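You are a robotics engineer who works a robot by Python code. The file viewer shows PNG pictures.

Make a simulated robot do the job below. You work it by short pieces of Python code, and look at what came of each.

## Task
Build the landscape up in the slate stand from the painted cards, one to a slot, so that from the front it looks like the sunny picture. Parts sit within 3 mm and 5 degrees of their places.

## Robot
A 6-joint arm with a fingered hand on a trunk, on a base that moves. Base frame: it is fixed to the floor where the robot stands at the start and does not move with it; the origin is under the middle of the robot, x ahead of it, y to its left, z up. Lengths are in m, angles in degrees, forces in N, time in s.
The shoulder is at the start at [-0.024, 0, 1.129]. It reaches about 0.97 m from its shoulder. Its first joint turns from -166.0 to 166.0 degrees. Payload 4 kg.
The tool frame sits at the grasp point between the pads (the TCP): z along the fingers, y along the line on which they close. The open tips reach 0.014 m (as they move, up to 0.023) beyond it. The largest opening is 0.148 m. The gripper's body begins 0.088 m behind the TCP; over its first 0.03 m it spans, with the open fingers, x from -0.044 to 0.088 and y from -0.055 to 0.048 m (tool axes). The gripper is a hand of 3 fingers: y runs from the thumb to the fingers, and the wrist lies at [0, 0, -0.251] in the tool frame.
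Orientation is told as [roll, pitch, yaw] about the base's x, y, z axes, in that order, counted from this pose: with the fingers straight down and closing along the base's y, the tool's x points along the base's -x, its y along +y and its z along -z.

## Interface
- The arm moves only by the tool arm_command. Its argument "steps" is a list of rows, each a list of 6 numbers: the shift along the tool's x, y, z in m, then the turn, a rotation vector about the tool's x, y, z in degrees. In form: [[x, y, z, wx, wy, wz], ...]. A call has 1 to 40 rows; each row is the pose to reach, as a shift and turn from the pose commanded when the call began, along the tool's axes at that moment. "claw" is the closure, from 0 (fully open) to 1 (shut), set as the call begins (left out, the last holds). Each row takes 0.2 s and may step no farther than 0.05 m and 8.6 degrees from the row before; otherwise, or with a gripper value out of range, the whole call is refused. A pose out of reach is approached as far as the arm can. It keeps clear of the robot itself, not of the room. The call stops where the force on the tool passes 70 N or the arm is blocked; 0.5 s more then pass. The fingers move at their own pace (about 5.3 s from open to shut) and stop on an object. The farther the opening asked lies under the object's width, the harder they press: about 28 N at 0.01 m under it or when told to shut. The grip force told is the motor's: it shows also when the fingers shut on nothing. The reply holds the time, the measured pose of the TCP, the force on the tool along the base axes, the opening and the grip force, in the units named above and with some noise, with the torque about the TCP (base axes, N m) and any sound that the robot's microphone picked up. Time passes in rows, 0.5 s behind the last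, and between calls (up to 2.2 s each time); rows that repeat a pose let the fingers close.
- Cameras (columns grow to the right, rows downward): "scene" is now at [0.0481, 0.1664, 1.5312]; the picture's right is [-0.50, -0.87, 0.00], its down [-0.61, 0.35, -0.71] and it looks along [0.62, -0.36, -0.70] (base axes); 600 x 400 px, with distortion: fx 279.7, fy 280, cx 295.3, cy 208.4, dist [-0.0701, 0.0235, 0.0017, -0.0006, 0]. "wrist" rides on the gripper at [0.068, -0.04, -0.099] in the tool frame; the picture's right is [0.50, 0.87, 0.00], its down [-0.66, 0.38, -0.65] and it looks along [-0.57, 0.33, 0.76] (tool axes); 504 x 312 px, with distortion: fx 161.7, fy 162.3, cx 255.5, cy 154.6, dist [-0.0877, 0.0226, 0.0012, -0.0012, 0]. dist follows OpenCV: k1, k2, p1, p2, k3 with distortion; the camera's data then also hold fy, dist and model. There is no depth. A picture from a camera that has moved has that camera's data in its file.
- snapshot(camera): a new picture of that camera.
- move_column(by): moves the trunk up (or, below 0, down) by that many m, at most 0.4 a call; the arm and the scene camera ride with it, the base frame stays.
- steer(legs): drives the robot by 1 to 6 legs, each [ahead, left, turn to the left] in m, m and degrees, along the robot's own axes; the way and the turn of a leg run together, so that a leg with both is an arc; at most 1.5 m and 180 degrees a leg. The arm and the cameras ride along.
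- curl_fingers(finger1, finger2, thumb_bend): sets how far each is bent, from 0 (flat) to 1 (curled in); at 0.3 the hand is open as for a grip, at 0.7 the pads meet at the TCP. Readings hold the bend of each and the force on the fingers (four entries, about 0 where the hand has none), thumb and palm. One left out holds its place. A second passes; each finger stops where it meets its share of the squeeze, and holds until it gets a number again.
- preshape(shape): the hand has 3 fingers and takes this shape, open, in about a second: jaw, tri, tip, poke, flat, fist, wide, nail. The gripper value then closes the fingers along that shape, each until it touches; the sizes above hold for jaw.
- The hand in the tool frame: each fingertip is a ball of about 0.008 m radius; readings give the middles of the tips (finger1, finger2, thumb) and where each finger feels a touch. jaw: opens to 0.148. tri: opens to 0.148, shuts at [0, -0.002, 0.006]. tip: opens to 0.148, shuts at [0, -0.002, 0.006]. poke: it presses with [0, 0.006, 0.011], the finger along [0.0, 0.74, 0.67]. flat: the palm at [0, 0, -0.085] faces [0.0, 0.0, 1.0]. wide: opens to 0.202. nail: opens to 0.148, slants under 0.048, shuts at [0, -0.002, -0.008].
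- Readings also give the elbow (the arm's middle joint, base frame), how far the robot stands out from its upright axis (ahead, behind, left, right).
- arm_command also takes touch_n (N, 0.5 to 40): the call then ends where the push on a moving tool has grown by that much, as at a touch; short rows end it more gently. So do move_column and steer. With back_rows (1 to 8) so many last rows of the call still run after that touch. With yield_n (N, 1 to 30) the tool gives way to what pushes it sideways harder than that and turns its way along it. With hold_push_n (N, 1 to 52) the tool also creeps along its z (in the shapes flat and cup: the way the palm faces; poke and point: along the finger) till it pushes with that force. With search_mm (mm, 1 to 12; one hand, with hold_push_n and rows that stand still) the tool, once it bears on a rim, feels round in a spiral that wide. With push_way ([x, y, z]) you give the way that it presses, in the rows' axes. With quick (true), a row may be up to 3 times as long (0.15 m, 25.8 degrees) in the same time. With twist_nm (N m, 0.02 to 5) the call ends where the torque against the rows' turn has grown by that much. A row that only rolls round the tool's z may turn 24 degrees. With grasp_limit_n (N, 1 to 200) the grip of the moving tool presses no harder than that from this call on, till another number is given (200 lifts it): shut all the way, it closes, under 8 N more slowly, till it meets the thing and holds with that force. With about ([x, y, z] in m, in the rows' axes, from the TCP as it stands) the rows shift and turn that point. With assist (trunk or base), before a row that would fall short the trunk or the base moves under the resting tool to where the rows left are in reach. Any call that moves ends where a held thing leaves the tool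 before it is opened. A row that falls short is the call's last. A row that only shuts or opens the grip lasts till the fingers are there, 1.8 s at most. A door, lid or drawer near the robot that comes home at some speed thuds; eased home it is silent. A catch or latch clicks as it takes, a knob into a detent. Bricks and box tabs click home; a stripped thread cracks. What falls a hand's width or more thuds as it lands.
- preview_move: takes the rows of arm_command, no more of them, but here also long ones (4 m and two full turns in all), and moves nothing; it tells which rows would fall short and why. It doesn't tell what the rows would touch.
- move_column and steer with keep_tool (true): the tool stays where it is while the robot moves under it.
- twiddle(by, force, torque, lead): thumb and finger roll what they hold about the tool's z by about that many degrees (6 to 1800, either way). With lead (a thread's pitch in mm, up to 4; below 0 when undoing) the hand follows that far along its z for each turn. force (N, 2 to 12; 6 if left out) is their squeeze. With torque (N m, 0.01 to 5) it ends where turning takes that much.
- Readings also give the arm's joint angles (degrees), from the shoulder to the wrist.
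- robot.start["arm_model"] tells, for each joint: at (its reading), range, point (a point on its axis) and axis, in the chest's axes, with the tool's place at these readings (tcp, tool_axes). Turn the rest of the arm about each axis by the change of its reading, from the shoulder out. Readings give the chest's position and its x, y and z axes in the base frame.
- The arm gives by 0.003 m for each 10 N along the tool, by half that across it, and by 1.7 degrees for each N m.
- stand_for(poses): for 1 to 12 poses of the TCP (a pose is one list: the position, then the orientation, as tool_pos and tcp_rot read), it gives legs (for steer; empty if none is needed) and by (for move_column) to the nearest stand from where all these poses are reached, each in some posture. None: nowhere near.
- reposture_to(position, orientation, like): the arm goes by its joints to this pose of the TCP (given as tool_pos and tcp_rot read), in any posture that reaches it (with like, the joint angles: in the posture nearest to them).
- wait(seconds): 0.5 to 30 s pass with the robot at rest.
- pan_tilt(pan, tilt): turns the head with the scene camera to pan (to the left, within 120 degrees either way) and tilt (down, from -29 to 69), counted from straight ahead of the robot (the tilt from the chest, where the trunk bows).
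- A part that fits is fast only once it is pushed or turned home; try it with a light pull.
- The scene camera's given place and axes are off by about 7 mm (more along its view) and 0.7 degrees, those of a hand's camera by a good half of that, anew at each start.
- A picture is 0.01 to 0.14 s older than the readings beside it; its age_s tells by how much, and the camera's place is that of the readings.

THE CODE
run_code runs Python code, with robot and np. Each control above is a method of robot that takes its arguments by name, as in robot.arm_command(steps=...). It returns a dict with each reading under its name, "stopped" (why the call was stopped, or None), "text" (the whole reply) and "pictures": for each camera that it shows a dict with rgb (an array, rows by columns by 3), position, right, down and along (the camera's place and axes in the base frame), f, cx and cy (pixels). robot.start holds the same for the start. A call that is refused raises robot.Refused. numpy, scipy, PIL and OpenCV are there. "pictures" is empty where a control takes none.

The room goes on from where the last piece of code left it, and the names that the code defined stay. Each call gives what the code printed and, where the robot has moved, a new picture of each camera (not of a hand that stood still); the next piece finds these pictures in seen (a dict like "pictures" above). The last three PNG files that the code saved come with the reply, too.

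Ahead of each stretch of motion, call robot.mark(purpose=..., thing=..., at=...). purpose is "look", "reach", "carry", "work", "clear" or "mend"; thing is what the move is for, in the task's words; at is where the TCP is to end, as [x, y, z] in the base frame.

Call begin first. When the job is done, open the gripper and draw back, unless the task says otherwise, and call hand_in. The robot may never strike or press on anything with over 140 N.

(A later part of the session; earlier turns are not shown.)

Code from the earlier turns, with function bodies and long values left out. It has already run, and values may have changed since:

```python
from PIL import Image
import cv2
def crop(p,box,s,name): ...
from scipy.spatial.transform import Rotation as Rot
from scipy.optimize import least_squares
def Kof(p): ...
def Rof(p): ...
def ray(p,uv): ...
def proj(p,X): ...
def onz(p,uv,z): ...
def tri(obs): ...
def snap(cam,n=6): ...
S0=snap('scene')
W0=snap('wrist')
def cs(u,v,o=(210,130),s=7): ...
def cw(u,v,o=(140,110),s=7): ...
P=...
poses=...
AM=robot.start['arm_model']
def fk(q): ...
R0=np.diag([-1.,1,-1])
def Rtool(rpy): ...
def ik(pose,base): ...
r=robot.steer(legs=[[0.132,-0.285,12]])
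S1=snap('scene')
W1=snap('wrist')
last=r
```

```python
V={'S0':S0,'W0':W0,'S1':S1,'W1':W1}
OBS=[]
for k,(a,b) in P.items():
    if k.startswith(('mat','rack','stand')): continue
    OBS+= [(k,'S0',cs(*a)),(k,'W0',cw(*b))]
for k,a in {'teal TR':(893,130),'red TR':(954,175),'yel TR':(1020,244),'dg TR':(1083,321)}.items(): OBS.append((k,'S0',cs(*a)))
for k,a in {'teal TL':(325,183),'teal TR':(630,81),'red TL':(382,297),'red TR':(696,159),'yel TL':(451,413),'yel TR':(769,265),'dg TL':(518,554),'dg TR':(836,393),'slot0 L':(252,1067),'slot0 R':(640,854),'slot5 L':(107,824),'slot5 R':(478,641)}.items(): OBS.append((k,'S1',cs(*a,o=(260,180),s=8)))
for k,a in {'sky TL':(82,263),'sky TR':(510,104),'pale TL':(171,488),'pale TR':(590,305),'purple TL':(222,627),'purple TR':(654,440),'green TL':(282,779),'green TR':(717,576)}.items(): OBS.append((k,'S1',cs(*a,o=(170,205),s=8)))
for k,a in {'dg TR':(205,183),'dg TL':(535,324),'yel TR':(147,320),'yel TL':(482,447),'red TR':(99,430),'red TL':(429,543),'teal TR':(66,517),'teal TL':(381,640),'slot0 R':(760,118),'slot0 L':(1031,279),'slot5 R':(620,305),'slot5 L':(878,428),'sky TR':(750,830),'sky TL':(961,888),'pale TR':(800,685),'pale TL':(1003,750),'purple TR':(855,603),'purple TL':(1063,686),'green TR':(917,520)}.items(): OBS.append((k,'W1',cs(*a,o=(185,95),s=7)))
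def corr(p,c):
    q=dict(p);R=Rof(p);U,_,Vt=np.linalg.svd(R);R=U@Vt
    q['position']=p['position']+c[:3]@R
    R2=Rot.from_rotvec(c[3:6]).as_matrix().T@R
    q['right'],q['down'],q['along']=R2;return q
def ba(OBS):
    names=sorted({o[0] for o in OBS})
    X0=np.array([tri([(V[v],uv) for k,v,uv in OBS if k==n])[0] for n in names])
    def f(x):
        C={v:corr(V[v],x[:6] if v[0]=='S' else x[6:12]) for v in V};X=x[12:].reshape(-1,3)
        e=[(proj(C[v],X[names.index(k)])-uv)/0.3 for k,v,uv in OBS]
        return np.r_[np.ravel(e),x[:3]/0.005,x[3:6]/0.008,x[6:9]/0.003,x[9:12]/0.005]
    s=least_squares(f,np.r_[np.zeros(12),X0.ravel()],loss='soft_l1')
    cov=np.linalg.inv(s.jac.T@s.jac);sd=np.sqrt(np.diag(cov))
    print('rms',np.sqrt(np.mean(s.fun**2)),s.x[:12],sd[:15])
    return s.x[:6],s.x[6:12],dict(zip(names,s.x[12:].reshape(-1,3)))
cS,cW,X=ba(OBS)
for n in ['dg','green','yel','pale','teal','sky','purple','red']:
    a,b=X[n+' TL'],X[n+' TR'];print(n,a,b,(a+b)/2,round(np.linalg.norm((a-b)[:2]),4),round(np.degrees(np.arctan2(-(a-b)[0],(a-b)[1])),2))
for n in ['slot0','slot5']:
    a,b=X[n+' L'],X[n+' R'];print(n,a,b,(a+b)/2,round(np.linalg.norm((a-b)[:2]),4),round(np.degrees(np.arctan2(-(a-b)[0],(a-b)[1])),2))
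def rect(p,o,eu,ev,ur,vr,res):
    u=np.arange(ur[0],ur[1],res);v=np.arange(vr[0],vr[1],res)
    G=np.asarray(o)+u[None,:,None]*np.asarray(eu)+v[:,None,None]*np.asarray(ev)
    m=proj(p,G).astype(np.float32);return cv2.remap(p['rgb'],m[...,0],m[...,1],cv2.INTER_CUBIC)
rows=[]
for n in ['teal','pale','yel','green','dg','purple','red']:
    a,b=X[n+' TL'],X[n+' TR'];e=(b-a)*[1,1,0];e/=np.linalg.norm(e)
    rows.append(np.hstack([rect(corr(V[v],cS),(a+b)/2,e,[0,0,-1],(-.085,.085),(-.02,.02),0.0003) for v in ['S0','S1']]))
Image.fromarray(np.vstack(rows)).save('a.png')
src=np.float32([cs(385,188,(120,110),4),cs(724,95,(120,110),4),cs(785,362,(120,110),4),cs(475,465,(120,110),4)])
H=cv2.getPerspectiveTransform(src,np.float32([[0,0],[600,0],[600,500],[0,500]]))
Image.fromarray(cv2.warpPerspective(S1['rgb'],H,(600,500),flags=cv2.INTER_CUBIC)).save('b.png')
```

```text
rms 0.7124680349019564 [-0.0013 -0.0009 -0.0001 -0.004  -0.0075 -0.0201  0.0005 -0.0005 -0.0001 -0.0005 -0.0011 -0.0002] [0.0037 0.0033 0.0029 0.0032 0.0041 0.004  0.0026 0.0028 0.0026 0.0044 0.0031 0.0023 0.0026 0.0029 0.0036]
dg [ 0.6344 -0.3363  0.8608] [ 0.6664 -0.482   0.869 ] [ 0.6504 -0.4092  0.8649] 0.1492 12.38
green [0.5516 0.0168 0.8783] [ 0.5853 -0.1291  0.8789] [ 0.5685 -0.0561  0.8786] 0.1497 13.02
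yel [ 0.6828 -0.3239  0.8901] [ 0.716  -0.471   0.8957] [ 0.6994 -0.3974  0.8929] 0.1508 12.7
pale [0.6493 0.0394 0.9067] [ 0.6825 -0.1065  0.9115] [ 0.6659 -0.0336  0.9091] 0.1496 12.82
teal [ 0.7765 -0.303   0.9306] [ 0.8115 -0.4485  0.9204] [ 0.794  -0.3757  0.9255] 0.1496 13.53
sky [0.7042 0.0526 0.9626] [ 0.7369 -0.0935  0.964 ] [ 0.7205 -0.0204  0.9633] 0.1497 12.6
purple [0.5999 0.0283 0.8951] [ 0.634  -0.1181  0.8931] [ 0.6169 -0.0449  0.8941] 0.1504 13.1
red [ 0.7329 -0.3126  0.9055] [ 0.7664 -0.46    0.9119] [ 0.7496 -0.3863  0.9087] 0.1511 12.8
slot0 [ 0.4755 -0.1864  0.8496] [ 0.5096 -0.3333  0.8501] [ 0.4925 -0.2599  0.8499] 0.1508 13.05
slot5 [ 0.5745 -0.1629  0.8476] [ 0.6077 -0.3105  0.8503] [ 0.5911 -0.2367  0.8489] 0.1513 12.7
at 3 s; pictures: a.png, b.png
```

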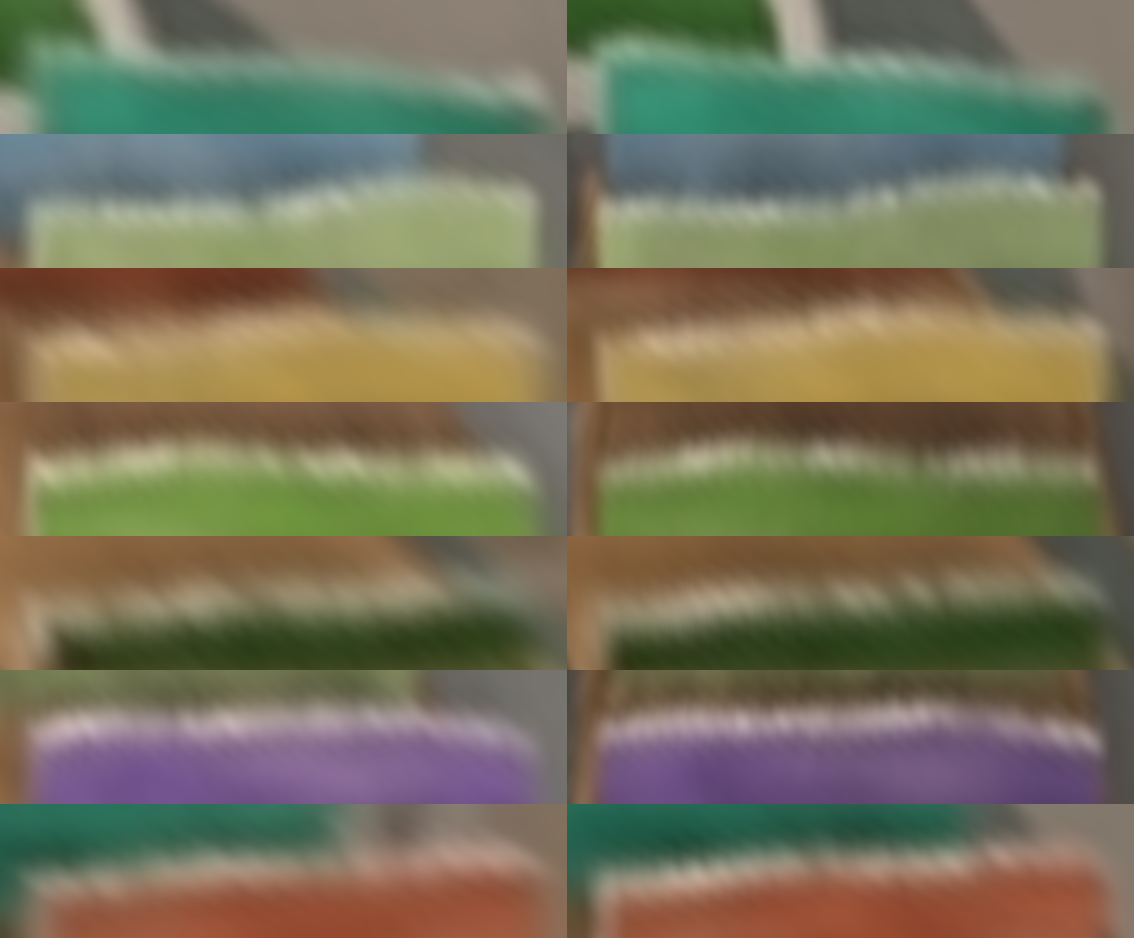

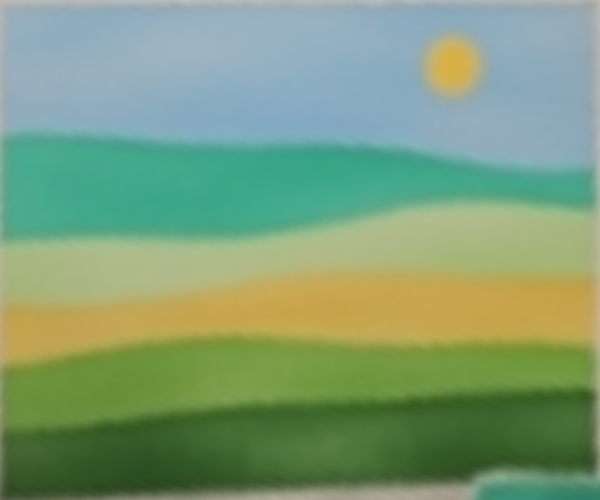

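```python
TH=12.8
RB=Rot.from_euler('z',TH,degrees=True).as_matrix()   # bench axes: n (away), l (left), up
def B(x): return np.asarray(x)@RB
def Wd(b): return np.asarray(b)@RB.T
cmd=[np.array(last['tool_pos']),Rtool([0,0,12.0])]
LOG=[]
def rows_for(Ps,Rs):
    return [[float(v) for v in np.r_[cmd[1].T@(p-cmd[0]),Rot.from_matrix(cmd[1].T@R).as_rotvec(degrees=True)]] for p,R in zip(Ps,Rs)]
def path(wps,R1=None,step=0.03,n=None,rad=0.03):
    pts=[cmd[0]]+[np.array(w,float) for w in wps]; R1=cmd[1] if R1 is None else R1
    d=[pts[0]]
    for a,b,c in zip(pts,pts[1:],pts[2:]):
        la,lc=np.linalg.norm(a-b),np.linalg.norm(c-b);p=b+(a-b)/la*min(rad,la/2);q=b+(c-b)/lc*min(rad,lc/2)
        d+=[(1-t)**2*p+2*t*(1-t)*b+t*t*q for t in np.linspace(0,1,12)]
    d=np.array(d+[pts[-1]]);s=np.r_[0,np.cumsum(np.linalg.norm(np.diff(d,axis=0),axis=1)+1e-12)]
    rv=Rot.from_matrix(cmd[1].T@R1).as_rotvec()
    n=n or int(max(2,np.ceil(1.35*s[-1]/step),np.ceil(1.35*np.degrees(np.linalg.norm(rv))/8)))
    t=np.arange(1,n+1)/n;a=0.25
    e=np.where(t<a,t*t/(2*a),np.where(t>1-a,1-a-(1-t)**2/(2*a),t-a/2))/(1-a)
    return [np.array([np.interp(k*s[-1],s,d[:,j]) for j in range(3)]) for k in e],[cmd[1]@Rot.from_rotvec(rv*k).as_matrix() for k in e]
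def show(r):
    print('t',r['time'],'stop',r['stopped'],'| B',B(r['tool_pos']),'cmdB',B(cmd[0]),'rot',r['tcp_rot'],'| F',B(r['force']).round(1),'M',B(r['moment']).round(2),'| w',r['grip_width'],'gf',r['grasp_force'],r['finger forces'],r['fingertips'])
    ex=[l for l in r['text'].split('\n') if l.split(':')[0] not in robot.start]
    if ex: print(ex)
def run(Ps,Rs,**kw):
    global last
    r=robot.arm_command(steps=rows_for(Ps,Rs),**kw);last=r;LOG.append(r)
    if r['stopped']: cmd[0]=np.array(r['tool_pos']);cmd[1]=Rs[-1] if np.allclose(Rs[-1],cmd[1]) else Rtool(r['tcp_rot'])
    else: cmd[0]=np.array(Ps[-1]);cmd[1]=Rs[-1]
    show(r);return r
RD=Rtool([0,0,TH-90])
tgt=np.array([0.653,-0.4085,0.93])
Ps,Rs=path([tgt+[0,0,0.06],tgt],RD,n=18,rad=0.06)
print(robot.preview_move(steps=rows_for(Ps,Rs))['text'])
robot.mark(purpose="reach",thing="dark green card",at=[0.653,-0.4085,0.867])
r=run(Ps,Rs,claw=0.7)
S2=snap('scene');W2=snap('wrist')
crop(W2,(0,0,504,312),3,'a.png');crop(S2,(240,100,420,330),5,'b.png')
```

```text
every row is in reach
fingertips at the last pose, as now bent (base frame): [[0.678, -0.33, 0.924], [0.709, -0.469, 0.924], [0.574, -0.426, 0.924]]
t 7.3 stop None | B [ 0.5474 -0.5424  0.9295] cmdB [ 0.5463 -0.543   0.93  ] rot [-0.1, 0.0, -77.2] | F [0.1 0.2 0.2] M [-0.   -0.01  0.02] | w 0.0438 gf 0.1 [0.0, 0.0, 0.0, 0.0, 0.0, 0.1] [[0.0262, 0.0148, 0.006], [-0.0251, 0.0149, 0.0062], [-0.0002, -0.0298, 0.0061]]
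["joints allow a turn about the tool's z of: [200.0, -140.0]"]
at 7 s; pictures: scene, wrist, a.png, b.png
```

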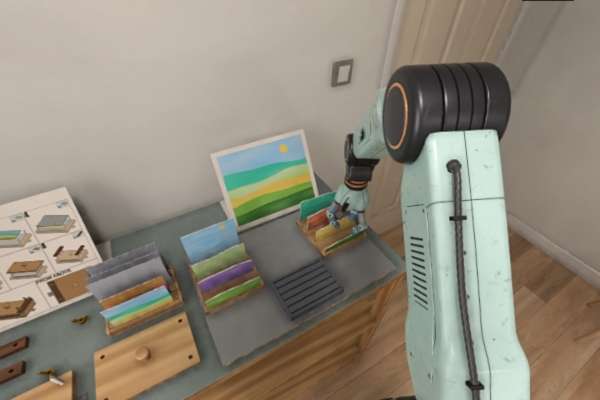

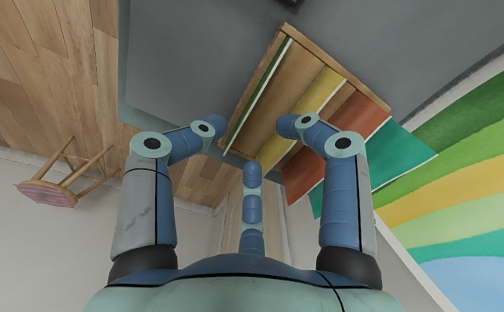

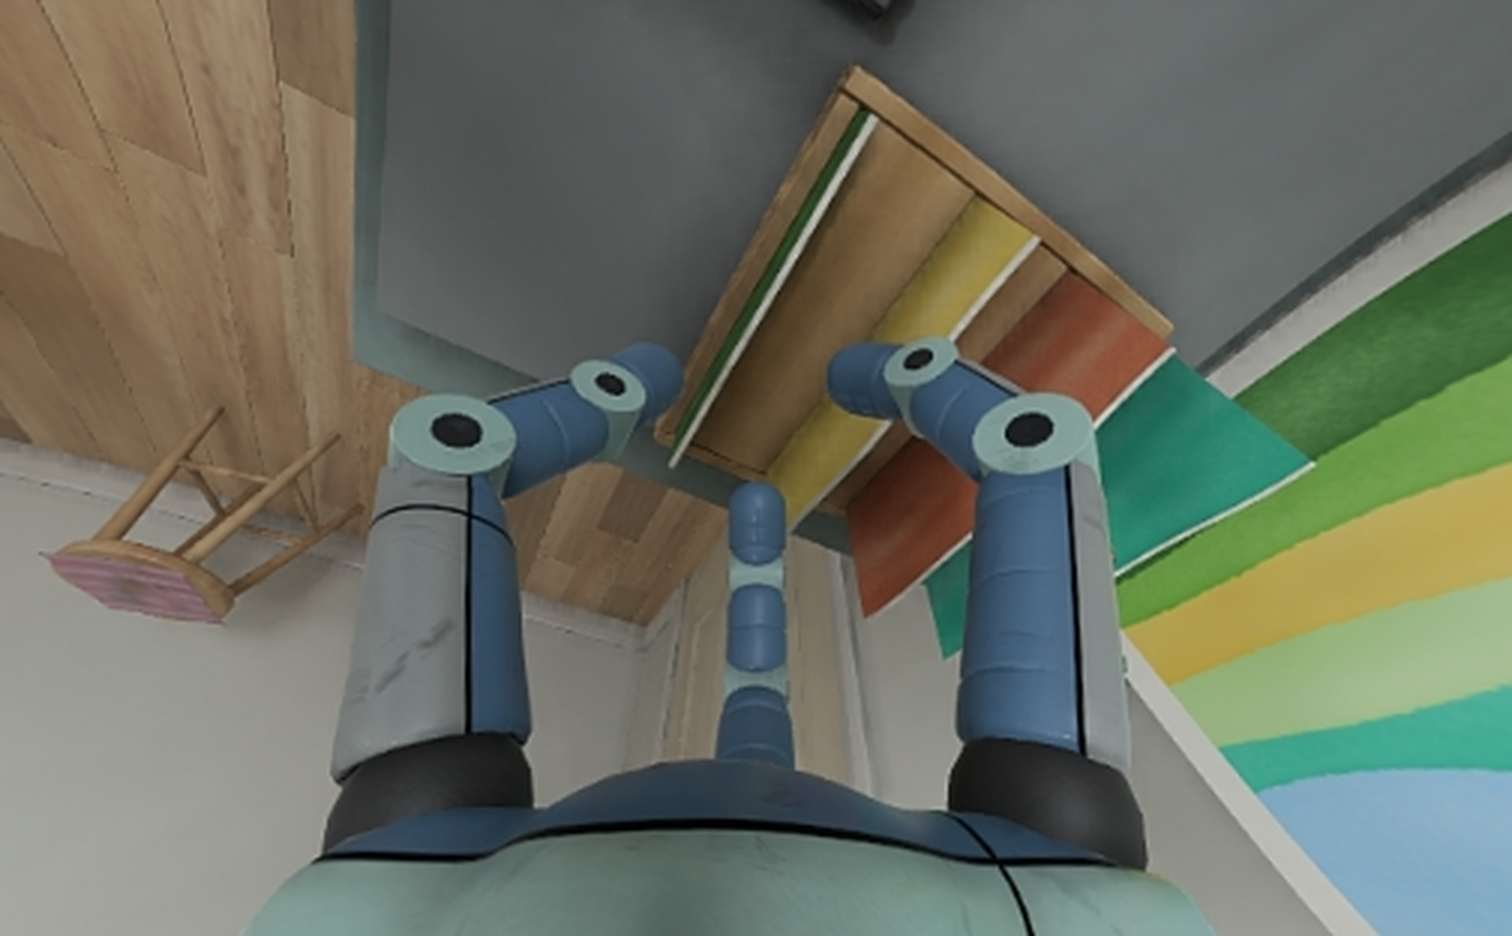

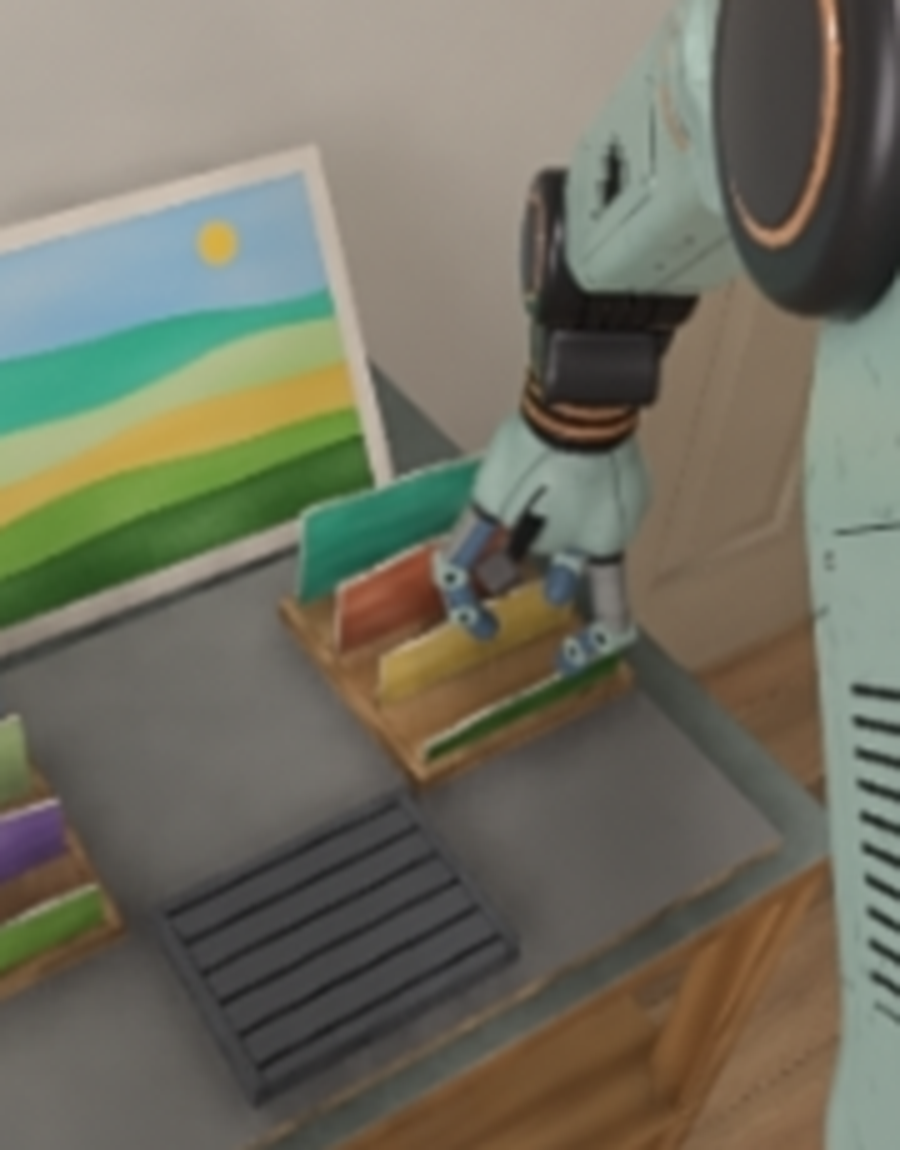

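```python
V['W2']=W2;V['S2']=S2
# camera in tool frame, from the readings so far
est=[]
for p,rr in [(W0,robot.start),(W1,None),(W2,LOG[-1])]:
    if rr is None: rr={'tool_pos':[0.4901,-0.4882,1.1574],'tcp_rot':[0.1,0.1,12.0]}
    Rt=Rtool(rr['tcp_rot']);print(Rt.T@(p['position']-rr['tool_pos']),(Rof(p)@Rt).ravel())
print(Rof(W2)@RD, RD.T@(W2['position']-cmd[0]))
print(Rof(W0)@R0,Rof(W1)@Rtool([0,0,12]))
def ov(p,box,s,name,pts=(),lines=(),gain=1.0):
    im=Image.fromarray(np.clip(p['rgb']*gain,0,255).astype(np.uint8)).crop(box);im=np.array(im.resize((int(im.width*s),int(im.height*s)),Image.BICUBIC))
    T=lambda X:((proj(p,X)+0.5-box[:2])*s-0.5)
    for x in pts: cv2.circle(im,tuple(np.round(T(x)*16).astype(int)),3*16,(255,0,0),1,cv2.LINE_AA,4)
    for l in lines: cv2.polylines(im,[np.round(T(np.array(l))*16).astype(np.int32)],False,(255,0,255),1,cv2.LINE_AA,4)
    Image.fromarray(im).save(name)
def ball(p,c,r=0.008):
    d=c-p['position'];d/=np.linalg.norm(d);a=np.cross(d,[0,0,1.]);a/=np.linalg.norm(a);b=np.cross(d,a)
    t=np.linspace(0,2*np.pi,40);return c+r*(np.cos(t)[:,None]*a+np.sin(t)[:,None]*b)
tips=np.array(last['tool_pos'])+np.array(last['fingertips'])@Rtool(last['tcp_rot']).T
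ov(W2,(180,95,330,195),8,'a.png',pts=[X[k] for k in X if k[:2] in('dg','ye','re','te')],lines=[ball(W2,t) for t in tips])
ov(W2,(260,10,410,130),8,'b.png',pts=[X[k] for k in X if k[:2] in('dg','ye','re','te')])
ov(W2,(270,130,450,230),7,'c.png',pts=[X[k] for k in X if k[:2] in('dg','ye','re','te')])
```

```text
[ 0.0673 -0.0403 -0.0999] [ 0.5005  0.8658 -0.0009 -0.6562  0.3787 -0.6528 -0.5648  0.3273  0.7576]
[ 0.0689 -0.0398 -0.1   ] [ 0.4987  0.8667  0.0016 -0.6543  0.3776 -0.6551 -0.5684  0.3256  0.7556]
[ 0.068  -0.0409 -0.1005] [ 0.5007  0.8656 -0.0017 -0.6567  0.3786 -0.6523 -0.5639  0.3278  0.758 ]
[[ 0.5007  0.8656 -0.0002]
 [-0.6567  0.3798 -0.6516]
 [-0.5639  0.3265  0.7586]] [ 0.0687 -0.0396 -0.1001]
[[ 0.5005  0.8658  0.    ]
 [-0.6551  0.3787 -0.6539]
 [-0.5661  0.3273  0.7566]] [[ 0.4987  0.8667 -0.0008]
 [-0.6555  0.3764 -0.6546]
 [-0.5671  0.3269  0.756 ]]
at 7 s; pictures: a.png, b.png, c.png
```

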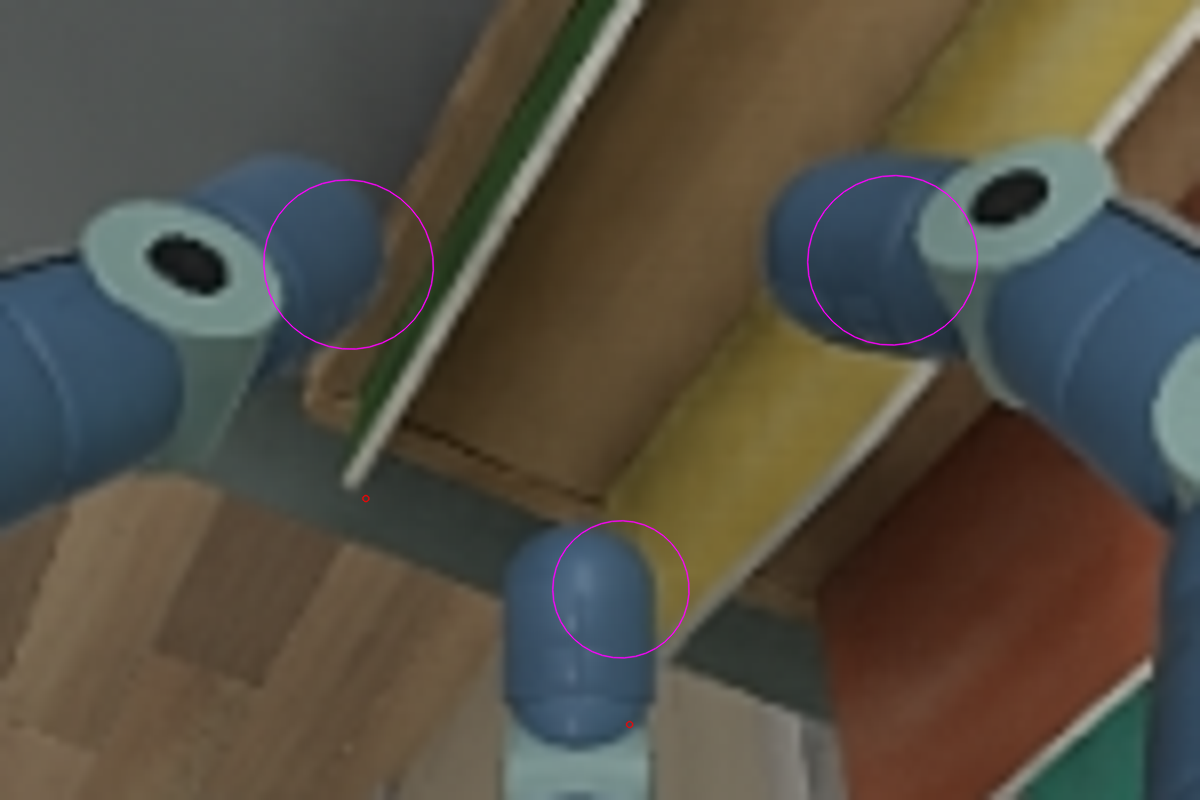

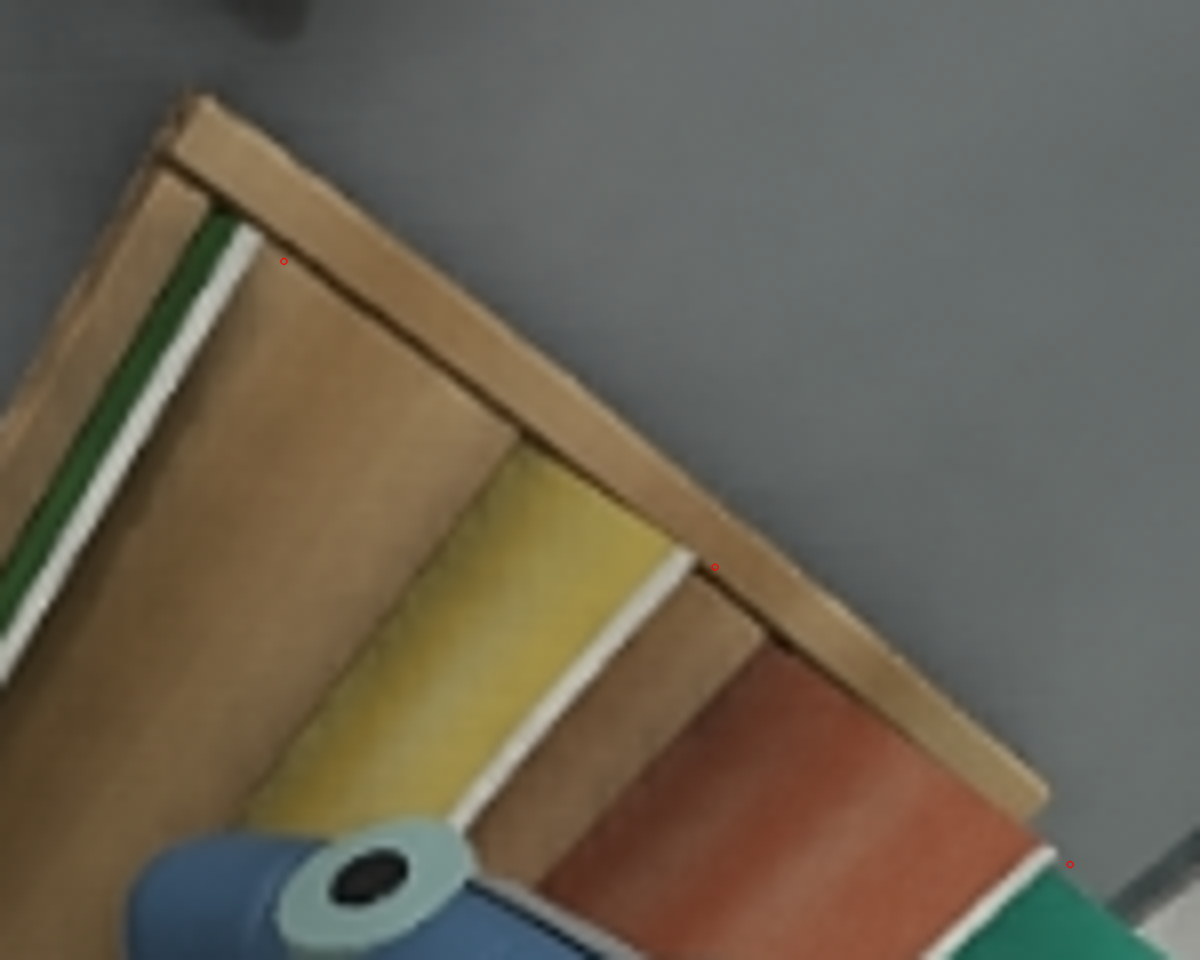

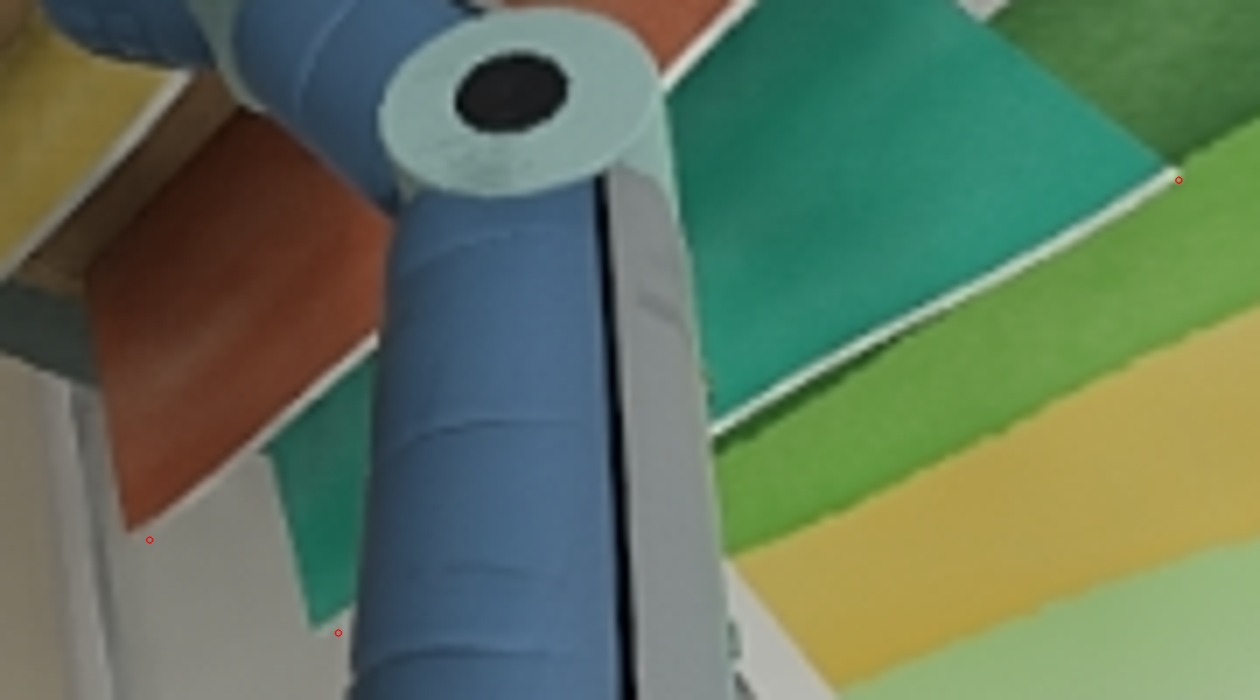

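```python
from scipy.ndimage import map_coordinates, gaussian_filter1d, label
pc0=np.array([0.0684,-0.0395,-0.0996]);a_=np.radians(40.8)
Rc0=np.array([[0.5,np.sqrt(.75),0],[-np.cos(a_)*np.sqrt(.75),np.cos(a_)*.5,-np.sin(a_)],[-np.sin(a_)*np.sqrt(.75),np.sin(a_)*.5,np.cos(a_)]])
def toolcam(p,c=None):
    q=dict(p);q['position']=pc0;q['right'],q['down'],q['along']=Rc0;return corr(q,cW if c is None else c)
def samp(p,uv):
    uv=np.asarray(uv);return np.stack([map_coordinates(p['rgb'][...,c].astype(float),[uv[...,1],uv[...,0]],order=1,mode='nearest') for c in range(3)],-1)
def dot(p,uv,r=9):
    u,v=int(round(uv[0])),int(round(uv[1]));g=p['rgb'][v-r:v+r+1,u-r:u+r+1,1].astype(float)
    g=cv2.resize(g,None,fx=8,fy=8,interpolation=cv2.INTER_CUBIC);m=g<90;L,_=label(m);c=L==L[g.shape[0]//2,g.shape[1]//2]
    yy,xx=np.nonzero(c);return np.array([u-r+(xx.mean()+.5)/8-.5,v-r+(yy.mean()+.5)/8-.5])
DOTS=[(dot(W0,(327/2.4,241/2.4)),dot(W0,(869/2.4,240/2.4))),(dot(W0,(303/2.4,340/2.4),13),dot(W0,(893/2.4,339/2.4),13)),(dot(W2,(609/3,383/3)),dot(W2,(917/3,358/3))),(dot(W2,(456/3,430/3),12),dot(W2,(1029/3,429/3),12))]
print(DOTS)
def arc(p,c,r0,angs,w=3.5):
    out=[]
    for a in np.radians(angs):
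        d=np.array([np.cos(a),-np.sin(a)]);t=np.arange(r0-w,r0+w,0.1);I=samp(p,np.array(c)+t[:,None]*d)
        f=I[:,2]-I[:,0]-0.0*I[:,1];g=np.linalg.norm(gaussian_filter1d(I,5,axis=0,order=1),axis=1);out.append(np.array(c)+t[g.argmax()]*d)
    return np.array(out)
ft0=np.array(robot.start['fingertips']);ft2=np.array(last['fingertips'])
ARCS=[(ft2[2],arc(W2,cs(285,250,(180,95),8),12,np.arange(-30,121,10))),(ft2[0],arc(W2,cs(862,250,(180,95),8),12,np.arange(100,251,10))),(ft2[1],arc(W2,cs(580,600,(180,95),8),9.4,np.arange(0,181,12))),
(ft0[1],arc(W1,cs(478,740,(185,95),7),7.6,np.arange(0,181,12))),(ft0[2],arc(W1,cs(349,233,(0,0),2.4),15,np.arange(-20,111,10))),(ft0[0],arc(W1,cs(857,231,(0,0),2.4),15,np.arange(70,201,10)))]
def arcres(c,rad):
    T=toolcam(W0,c);return np.concatenate([np.linalg.norm(np.cross(ray(T,uv),x-T['position']),axis=1)-rad for x,uv in ARCS])
Mir=np.eye(3)-2*np.outer(Rc0[0],Rc0[0])
def dotres(c):
    T=toolcam(W0,c);o=T['position'];e=[]
    for a,b in DOTS:
        n=np.cross(ray(T,a),Mir@ray(T,b));e.append(n@(Mir@o-o)/np.linalg.norm(n))
    return np.array(e)
s=least_squares(lambda x:np.r_[arcres(x[:6],x[6])/0.0003,x[:3]/0.004,x[3:6]/0.007],np.r_[np.ones(6)*1e-3,0.009],loss='soft_l1');print(s.x,np.std(s.fun),dotres(s.x[:6]),np.sqrt(np.diag(np.linalg.inv(s.jac.T@s.jac))))
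cH=s.x[:6]
T=toolcam(W2,cH);ov(T,(180,95,330,195),8,'a.png',lines=[ball(T,t,s.x[6]) for t in ft2])
T=toolcam(W1,cH);ov(T,(100,60,400,230),4,'b.png',lines=[ball(T,t,s.x[6]) for t in ft0])
OBS+=[('dg TR','W2',cs(350,487,(180,95),8)),('dg TL','W2',cs(253,229,(260,10),8)),('yel TL','W2',cs(687,549,(260,10),8)),('red TL','W2',cs(1050,849,(260,10),8)),('teal TL','W2',cs(1176,171,(270,130),7)),('red TR','W2',cs(130,536,(270,130),7)),('teal TR','W2',cs(313,633,(270,130),7))]
cS,cW,X=ba(OBS)
```

```text
[(array([136.6723, 100.5753]), array([361.829,  99.923])), (array([125.9408, 141.7249]), array([371.5468, 140.9449])), (array([203.1277, 127.5993]), array([305.6153, 119.3536])), (array([151.8059, 143.1183]), array([342.5419, 142.8512]))]
[ 0.0036  0.0014 -0.0005  0.0041 -0.0016 -0.0016  0.0084] 2.174396483543601 [-0.0003 -0.0005 -0.0064 -0.0002] [0.0007 0.0003 0.0002 0.002  0.0045 0.0021 0.0001]
rms 0.7333460901957229 [-0.0021  0.0013 -0.0022 -0.003  -0.0076 -0.0164  0.0039 -0.0011 -0.0007 -0.002  -0.0018  0.0015] [0.003  0.0029 0.0024 0.0029 0.0033 0.0029 0.001  0.0021 0.0022 0.0024 0.0026 0.0017 0.0009 0.0007 0.0031]
at 7 s; pictures: a.png, b.png
```

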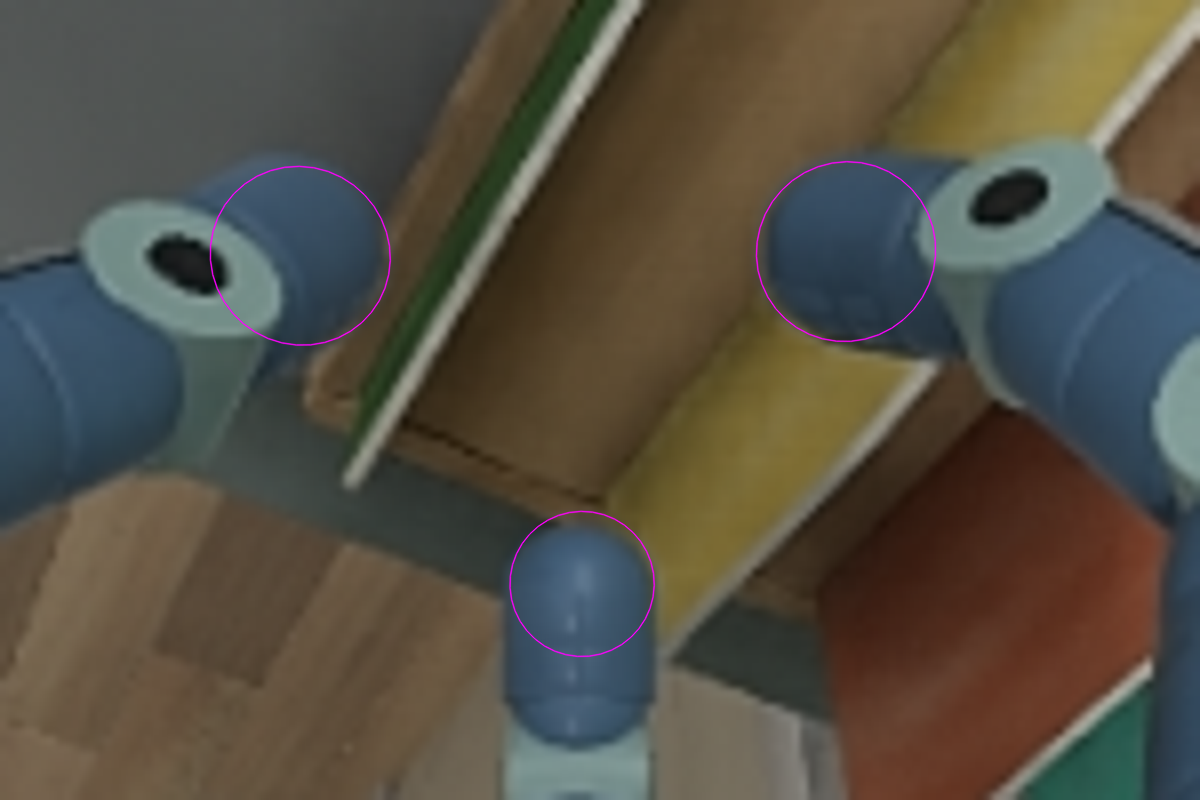

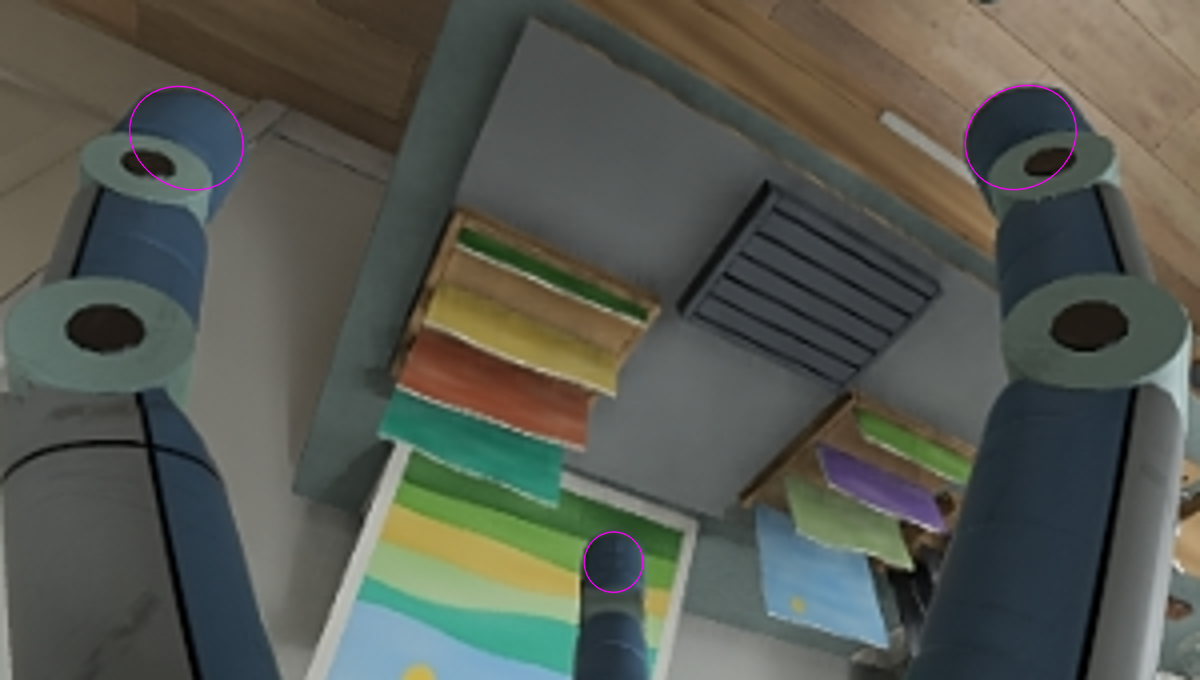

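```python
OBS+=[('dg BL','W2',cs(212,203,(260,10),8)),('dg BL','S1',cs(520,581,(260,180),8)),('dg BL','W0',cw(349,313)),('dg BL','S0',cs(902,476)),('dg BL','W1',cs(541,300,(185,95),7)),
('dg BR','W2',cs(363,398,(180,95),8)),('dg BR','W1',cs(214,152,(185,95),7)),('dg BR','S1',cs(832,428,(260,180),8)),('dg BR','S0',cs(1079,355))]
def ba(OBS):
    global C
    names=sorted({o[0] for o in OBS});vs=sorted({o[1] for o in OBS})
    X0=np.array([tri([(V[v],uv) for k,v,uv in OBS if k==n])[0] for n in names]);nv=len(vs)
    G={v:([names.index(k) for k,w,uv in OBS if w==v],np.array([uv for k,w,uv in OBS if w==v])) for v in vs}
    def cams(x): return {v:corr(corr(V[v],x[:6] if v[0]=='S' else x[6:12]),x[12+6*i:18+6*i]) for i,v in enumerate(vs)}
    def f(x):
        C=cams(x);X=x[12+6*nv:].reshape(-1,3)
        e=np.concatenate([((proj(C[v],X[G[v][0]])-G[v][1])/0.3).ravel() for v in vs])
        w=[(np.linalg.norm((X[names.index(n+' TL')]-X[names.index(n+' TR')])[:2])-0.15)/0.001 for n in ['dg','green','yel','pale','teal','sky','purple','red']]
        return np.r_[e,w,x[:3]/0.005,x[3:6]/0.008,x[6:9]/0.003,x[9:12]/0.005,(x[12:12+6*nv].reshape(-1,6)/([0.0004]*3+[0.0012]*3)).ravel(),arcres(x[6:12],0.0084)/0.005,dotres(x[6:12])[[0,1,3]]/0.0006]
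    s=least_squares(f,np.r_[cS,cW,np.zeros(6*nv),X0.ravel()],loss='soft_l1',x_scale=0.001)
    cov=np.linalg.inv(s.jac.T@s.jac);sd=np.sqrt(np.diag(cov));C=cams(s.x)
    print('rms',np.sqrt(np.mean(s.fun**2)),s.x[:12],sd[:12],sd[12+6*nv:][:6])
    return s.x[:6],s.x[6:12],dict(zip(names,s.x[12+6*nv:].reshape(-1,3)))
cS,cW,X=ba(OBS)
for k in X: print(k,B(X[k]))
c=C['W2'];print('cam',B(c['position']))
z=X['dg TL'][2]
print('thick',B(onz(c,cs(241,222,(260,10),8),z)),B(onz(c,cs(264,237,(260,10),8),z)))
a,b=X['dg TL'],X['dg TR'];e=(b-a)*[1,1,0];e/=np.linalg.norm(e);o=(a+b)/2;o[2]=0.88
im=rect(c,o-Wd([.0015,0,0]),e,[0,0,-1],(-.085,.085),(0,.05),0.000125)
for i in range(0,400,40): im[i,::4]=255
Image.fromarray(im).save('a.png')
```

```text
rms 0.5786746082217875 [-0.0003  0.0023 -0.002  -0.0004 -0.0092 -0.0137  0.0039  0.0006 -0.001  -0.0008 -0.0034  0.0016] [0.0034 0.0032 0.0022 0.0035 0.0038 0.0034 0.0008 0.0008 0.0013 0.0023 0.0025 0.0022] [0.0009 0.0008 0.0018 0.0009 0.001  0.0018]
dg BL [ 0.5395 -0.4658  0.8474]
dg BR [ 0.5415 -0.6168  0.8454]
dg TL [ 0.5423 -0.4661  0.8632]
dg TR [ 0.5425 -0.616   0.8691]
green TL [ 0.5418 -0.1041  0.8798]
green TR [ 0.5417 -0.2539  0.8805]
pale TL [ 0.642  -0.1042  0.9086]
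pale TR [ 0.6413 -0.2539  0.9134]
purple TL [ 0.5913 -0.1039  0.8969]
purple TR [ 0.5915 -0.254   0.8949]
red TL [ 0.6441 -0.4658  0.9071]
red TR [ 0.6428 -0.6162  0.9141]
sky TL [ 0.6983 -0.1037  0.9644]
sky TR [ 0.697  -0.2535  0.9661]
slot0 L [ 0.4219 -0.2848  0.8507]
slot0 R [ 0.4222 -0.4356  0.8512]
slot5 L [ 0.5236 -0.2843  0.8491]
slot5 R [ 0.5229 -0.4354  0.8517]
teal TL [ 0.6879 -0.4656  0.9334]
teal TR [ 0.6878 -0.6158  0.9231]
yel TL [ 0.5931 -0.4657  0.8915]
yel TR [ 0.592  -0.6159  0.897 ]
cam [ 0.51   -0.4721  1.0313]
thick [ 0.5407 -0.4662  0.8632] [ 0.5437 -0.466   0.8632]
at 7 s; pictures: a.png
```

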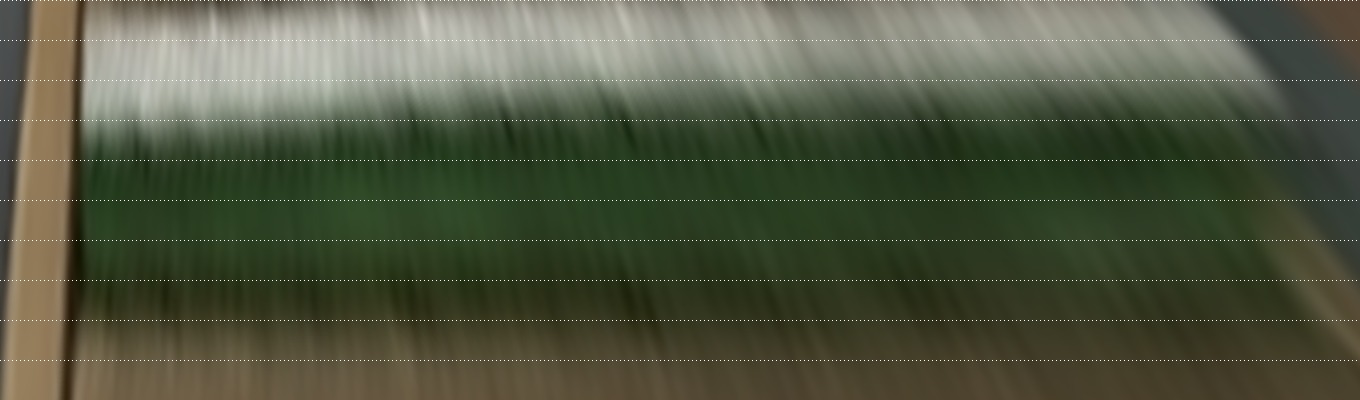

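```python
def toolpose(p):
    R=Rof(p);U,_,Vt=np.linalg.svd(R);Rt=(U@Vt).T@Rc0;return p['position']-Rt@pc0,Rt
def look(name):
    V['W'+name]=w=snap('wrist');V['S'+name]=snap('scene',4)
    t,R=toolpose(w);print('tool by cam',B(t),Rot.from_matrix(RB.T@R@RD.T@RB).as_rotvec(degrees=True).round(2));return corr(w,cW)
r=run(*path([Wd([0.545,-0.541,0.8675])],step=0.018),claw=0.81)
w=look('3')
ov(w,(130,0,450,240),4,'a.png',pts=[X[k] for k in X if k[:2] in('dg','ye','re','te')])
ov(w,(270,0,420,130),8,'b.png',pts=[X[k] for k in X if k[:2] in('dg','ye','re','te')])
ov(w,(180,95,330,225),8,'c.png',pts=[X[k] for k in X if k[:2] in('dg','ye','re','te')])
```

```text
t 8.6 stop None | B [ 0.5451 -0.5408  0.8686] cmdB [ 0.545  -0.541   0.8675] rot [-0.1, 0.1, -77.1] | F [-0.4 -0.7 -0.7] M [-0.   -0.01  0.  ] | w 0.0276 gf 0.0 [0.0, 0.0, 0.0, 0.0, 0.0, 0.0] [[0.0189, 0.0112, 0.0057], [-0.0185, 0.0114, 0.006], [0.0003, -0.0215, 0.006]]
["joints allow a turn about the tool's z of: [200.0, -140.0]"]
tool by cam [ 0.5445 -0.541   0.8684] [0.1  0.04 0.15]
at 9 s; pictures: scene, wrist, a.png, b.png, c.png
```

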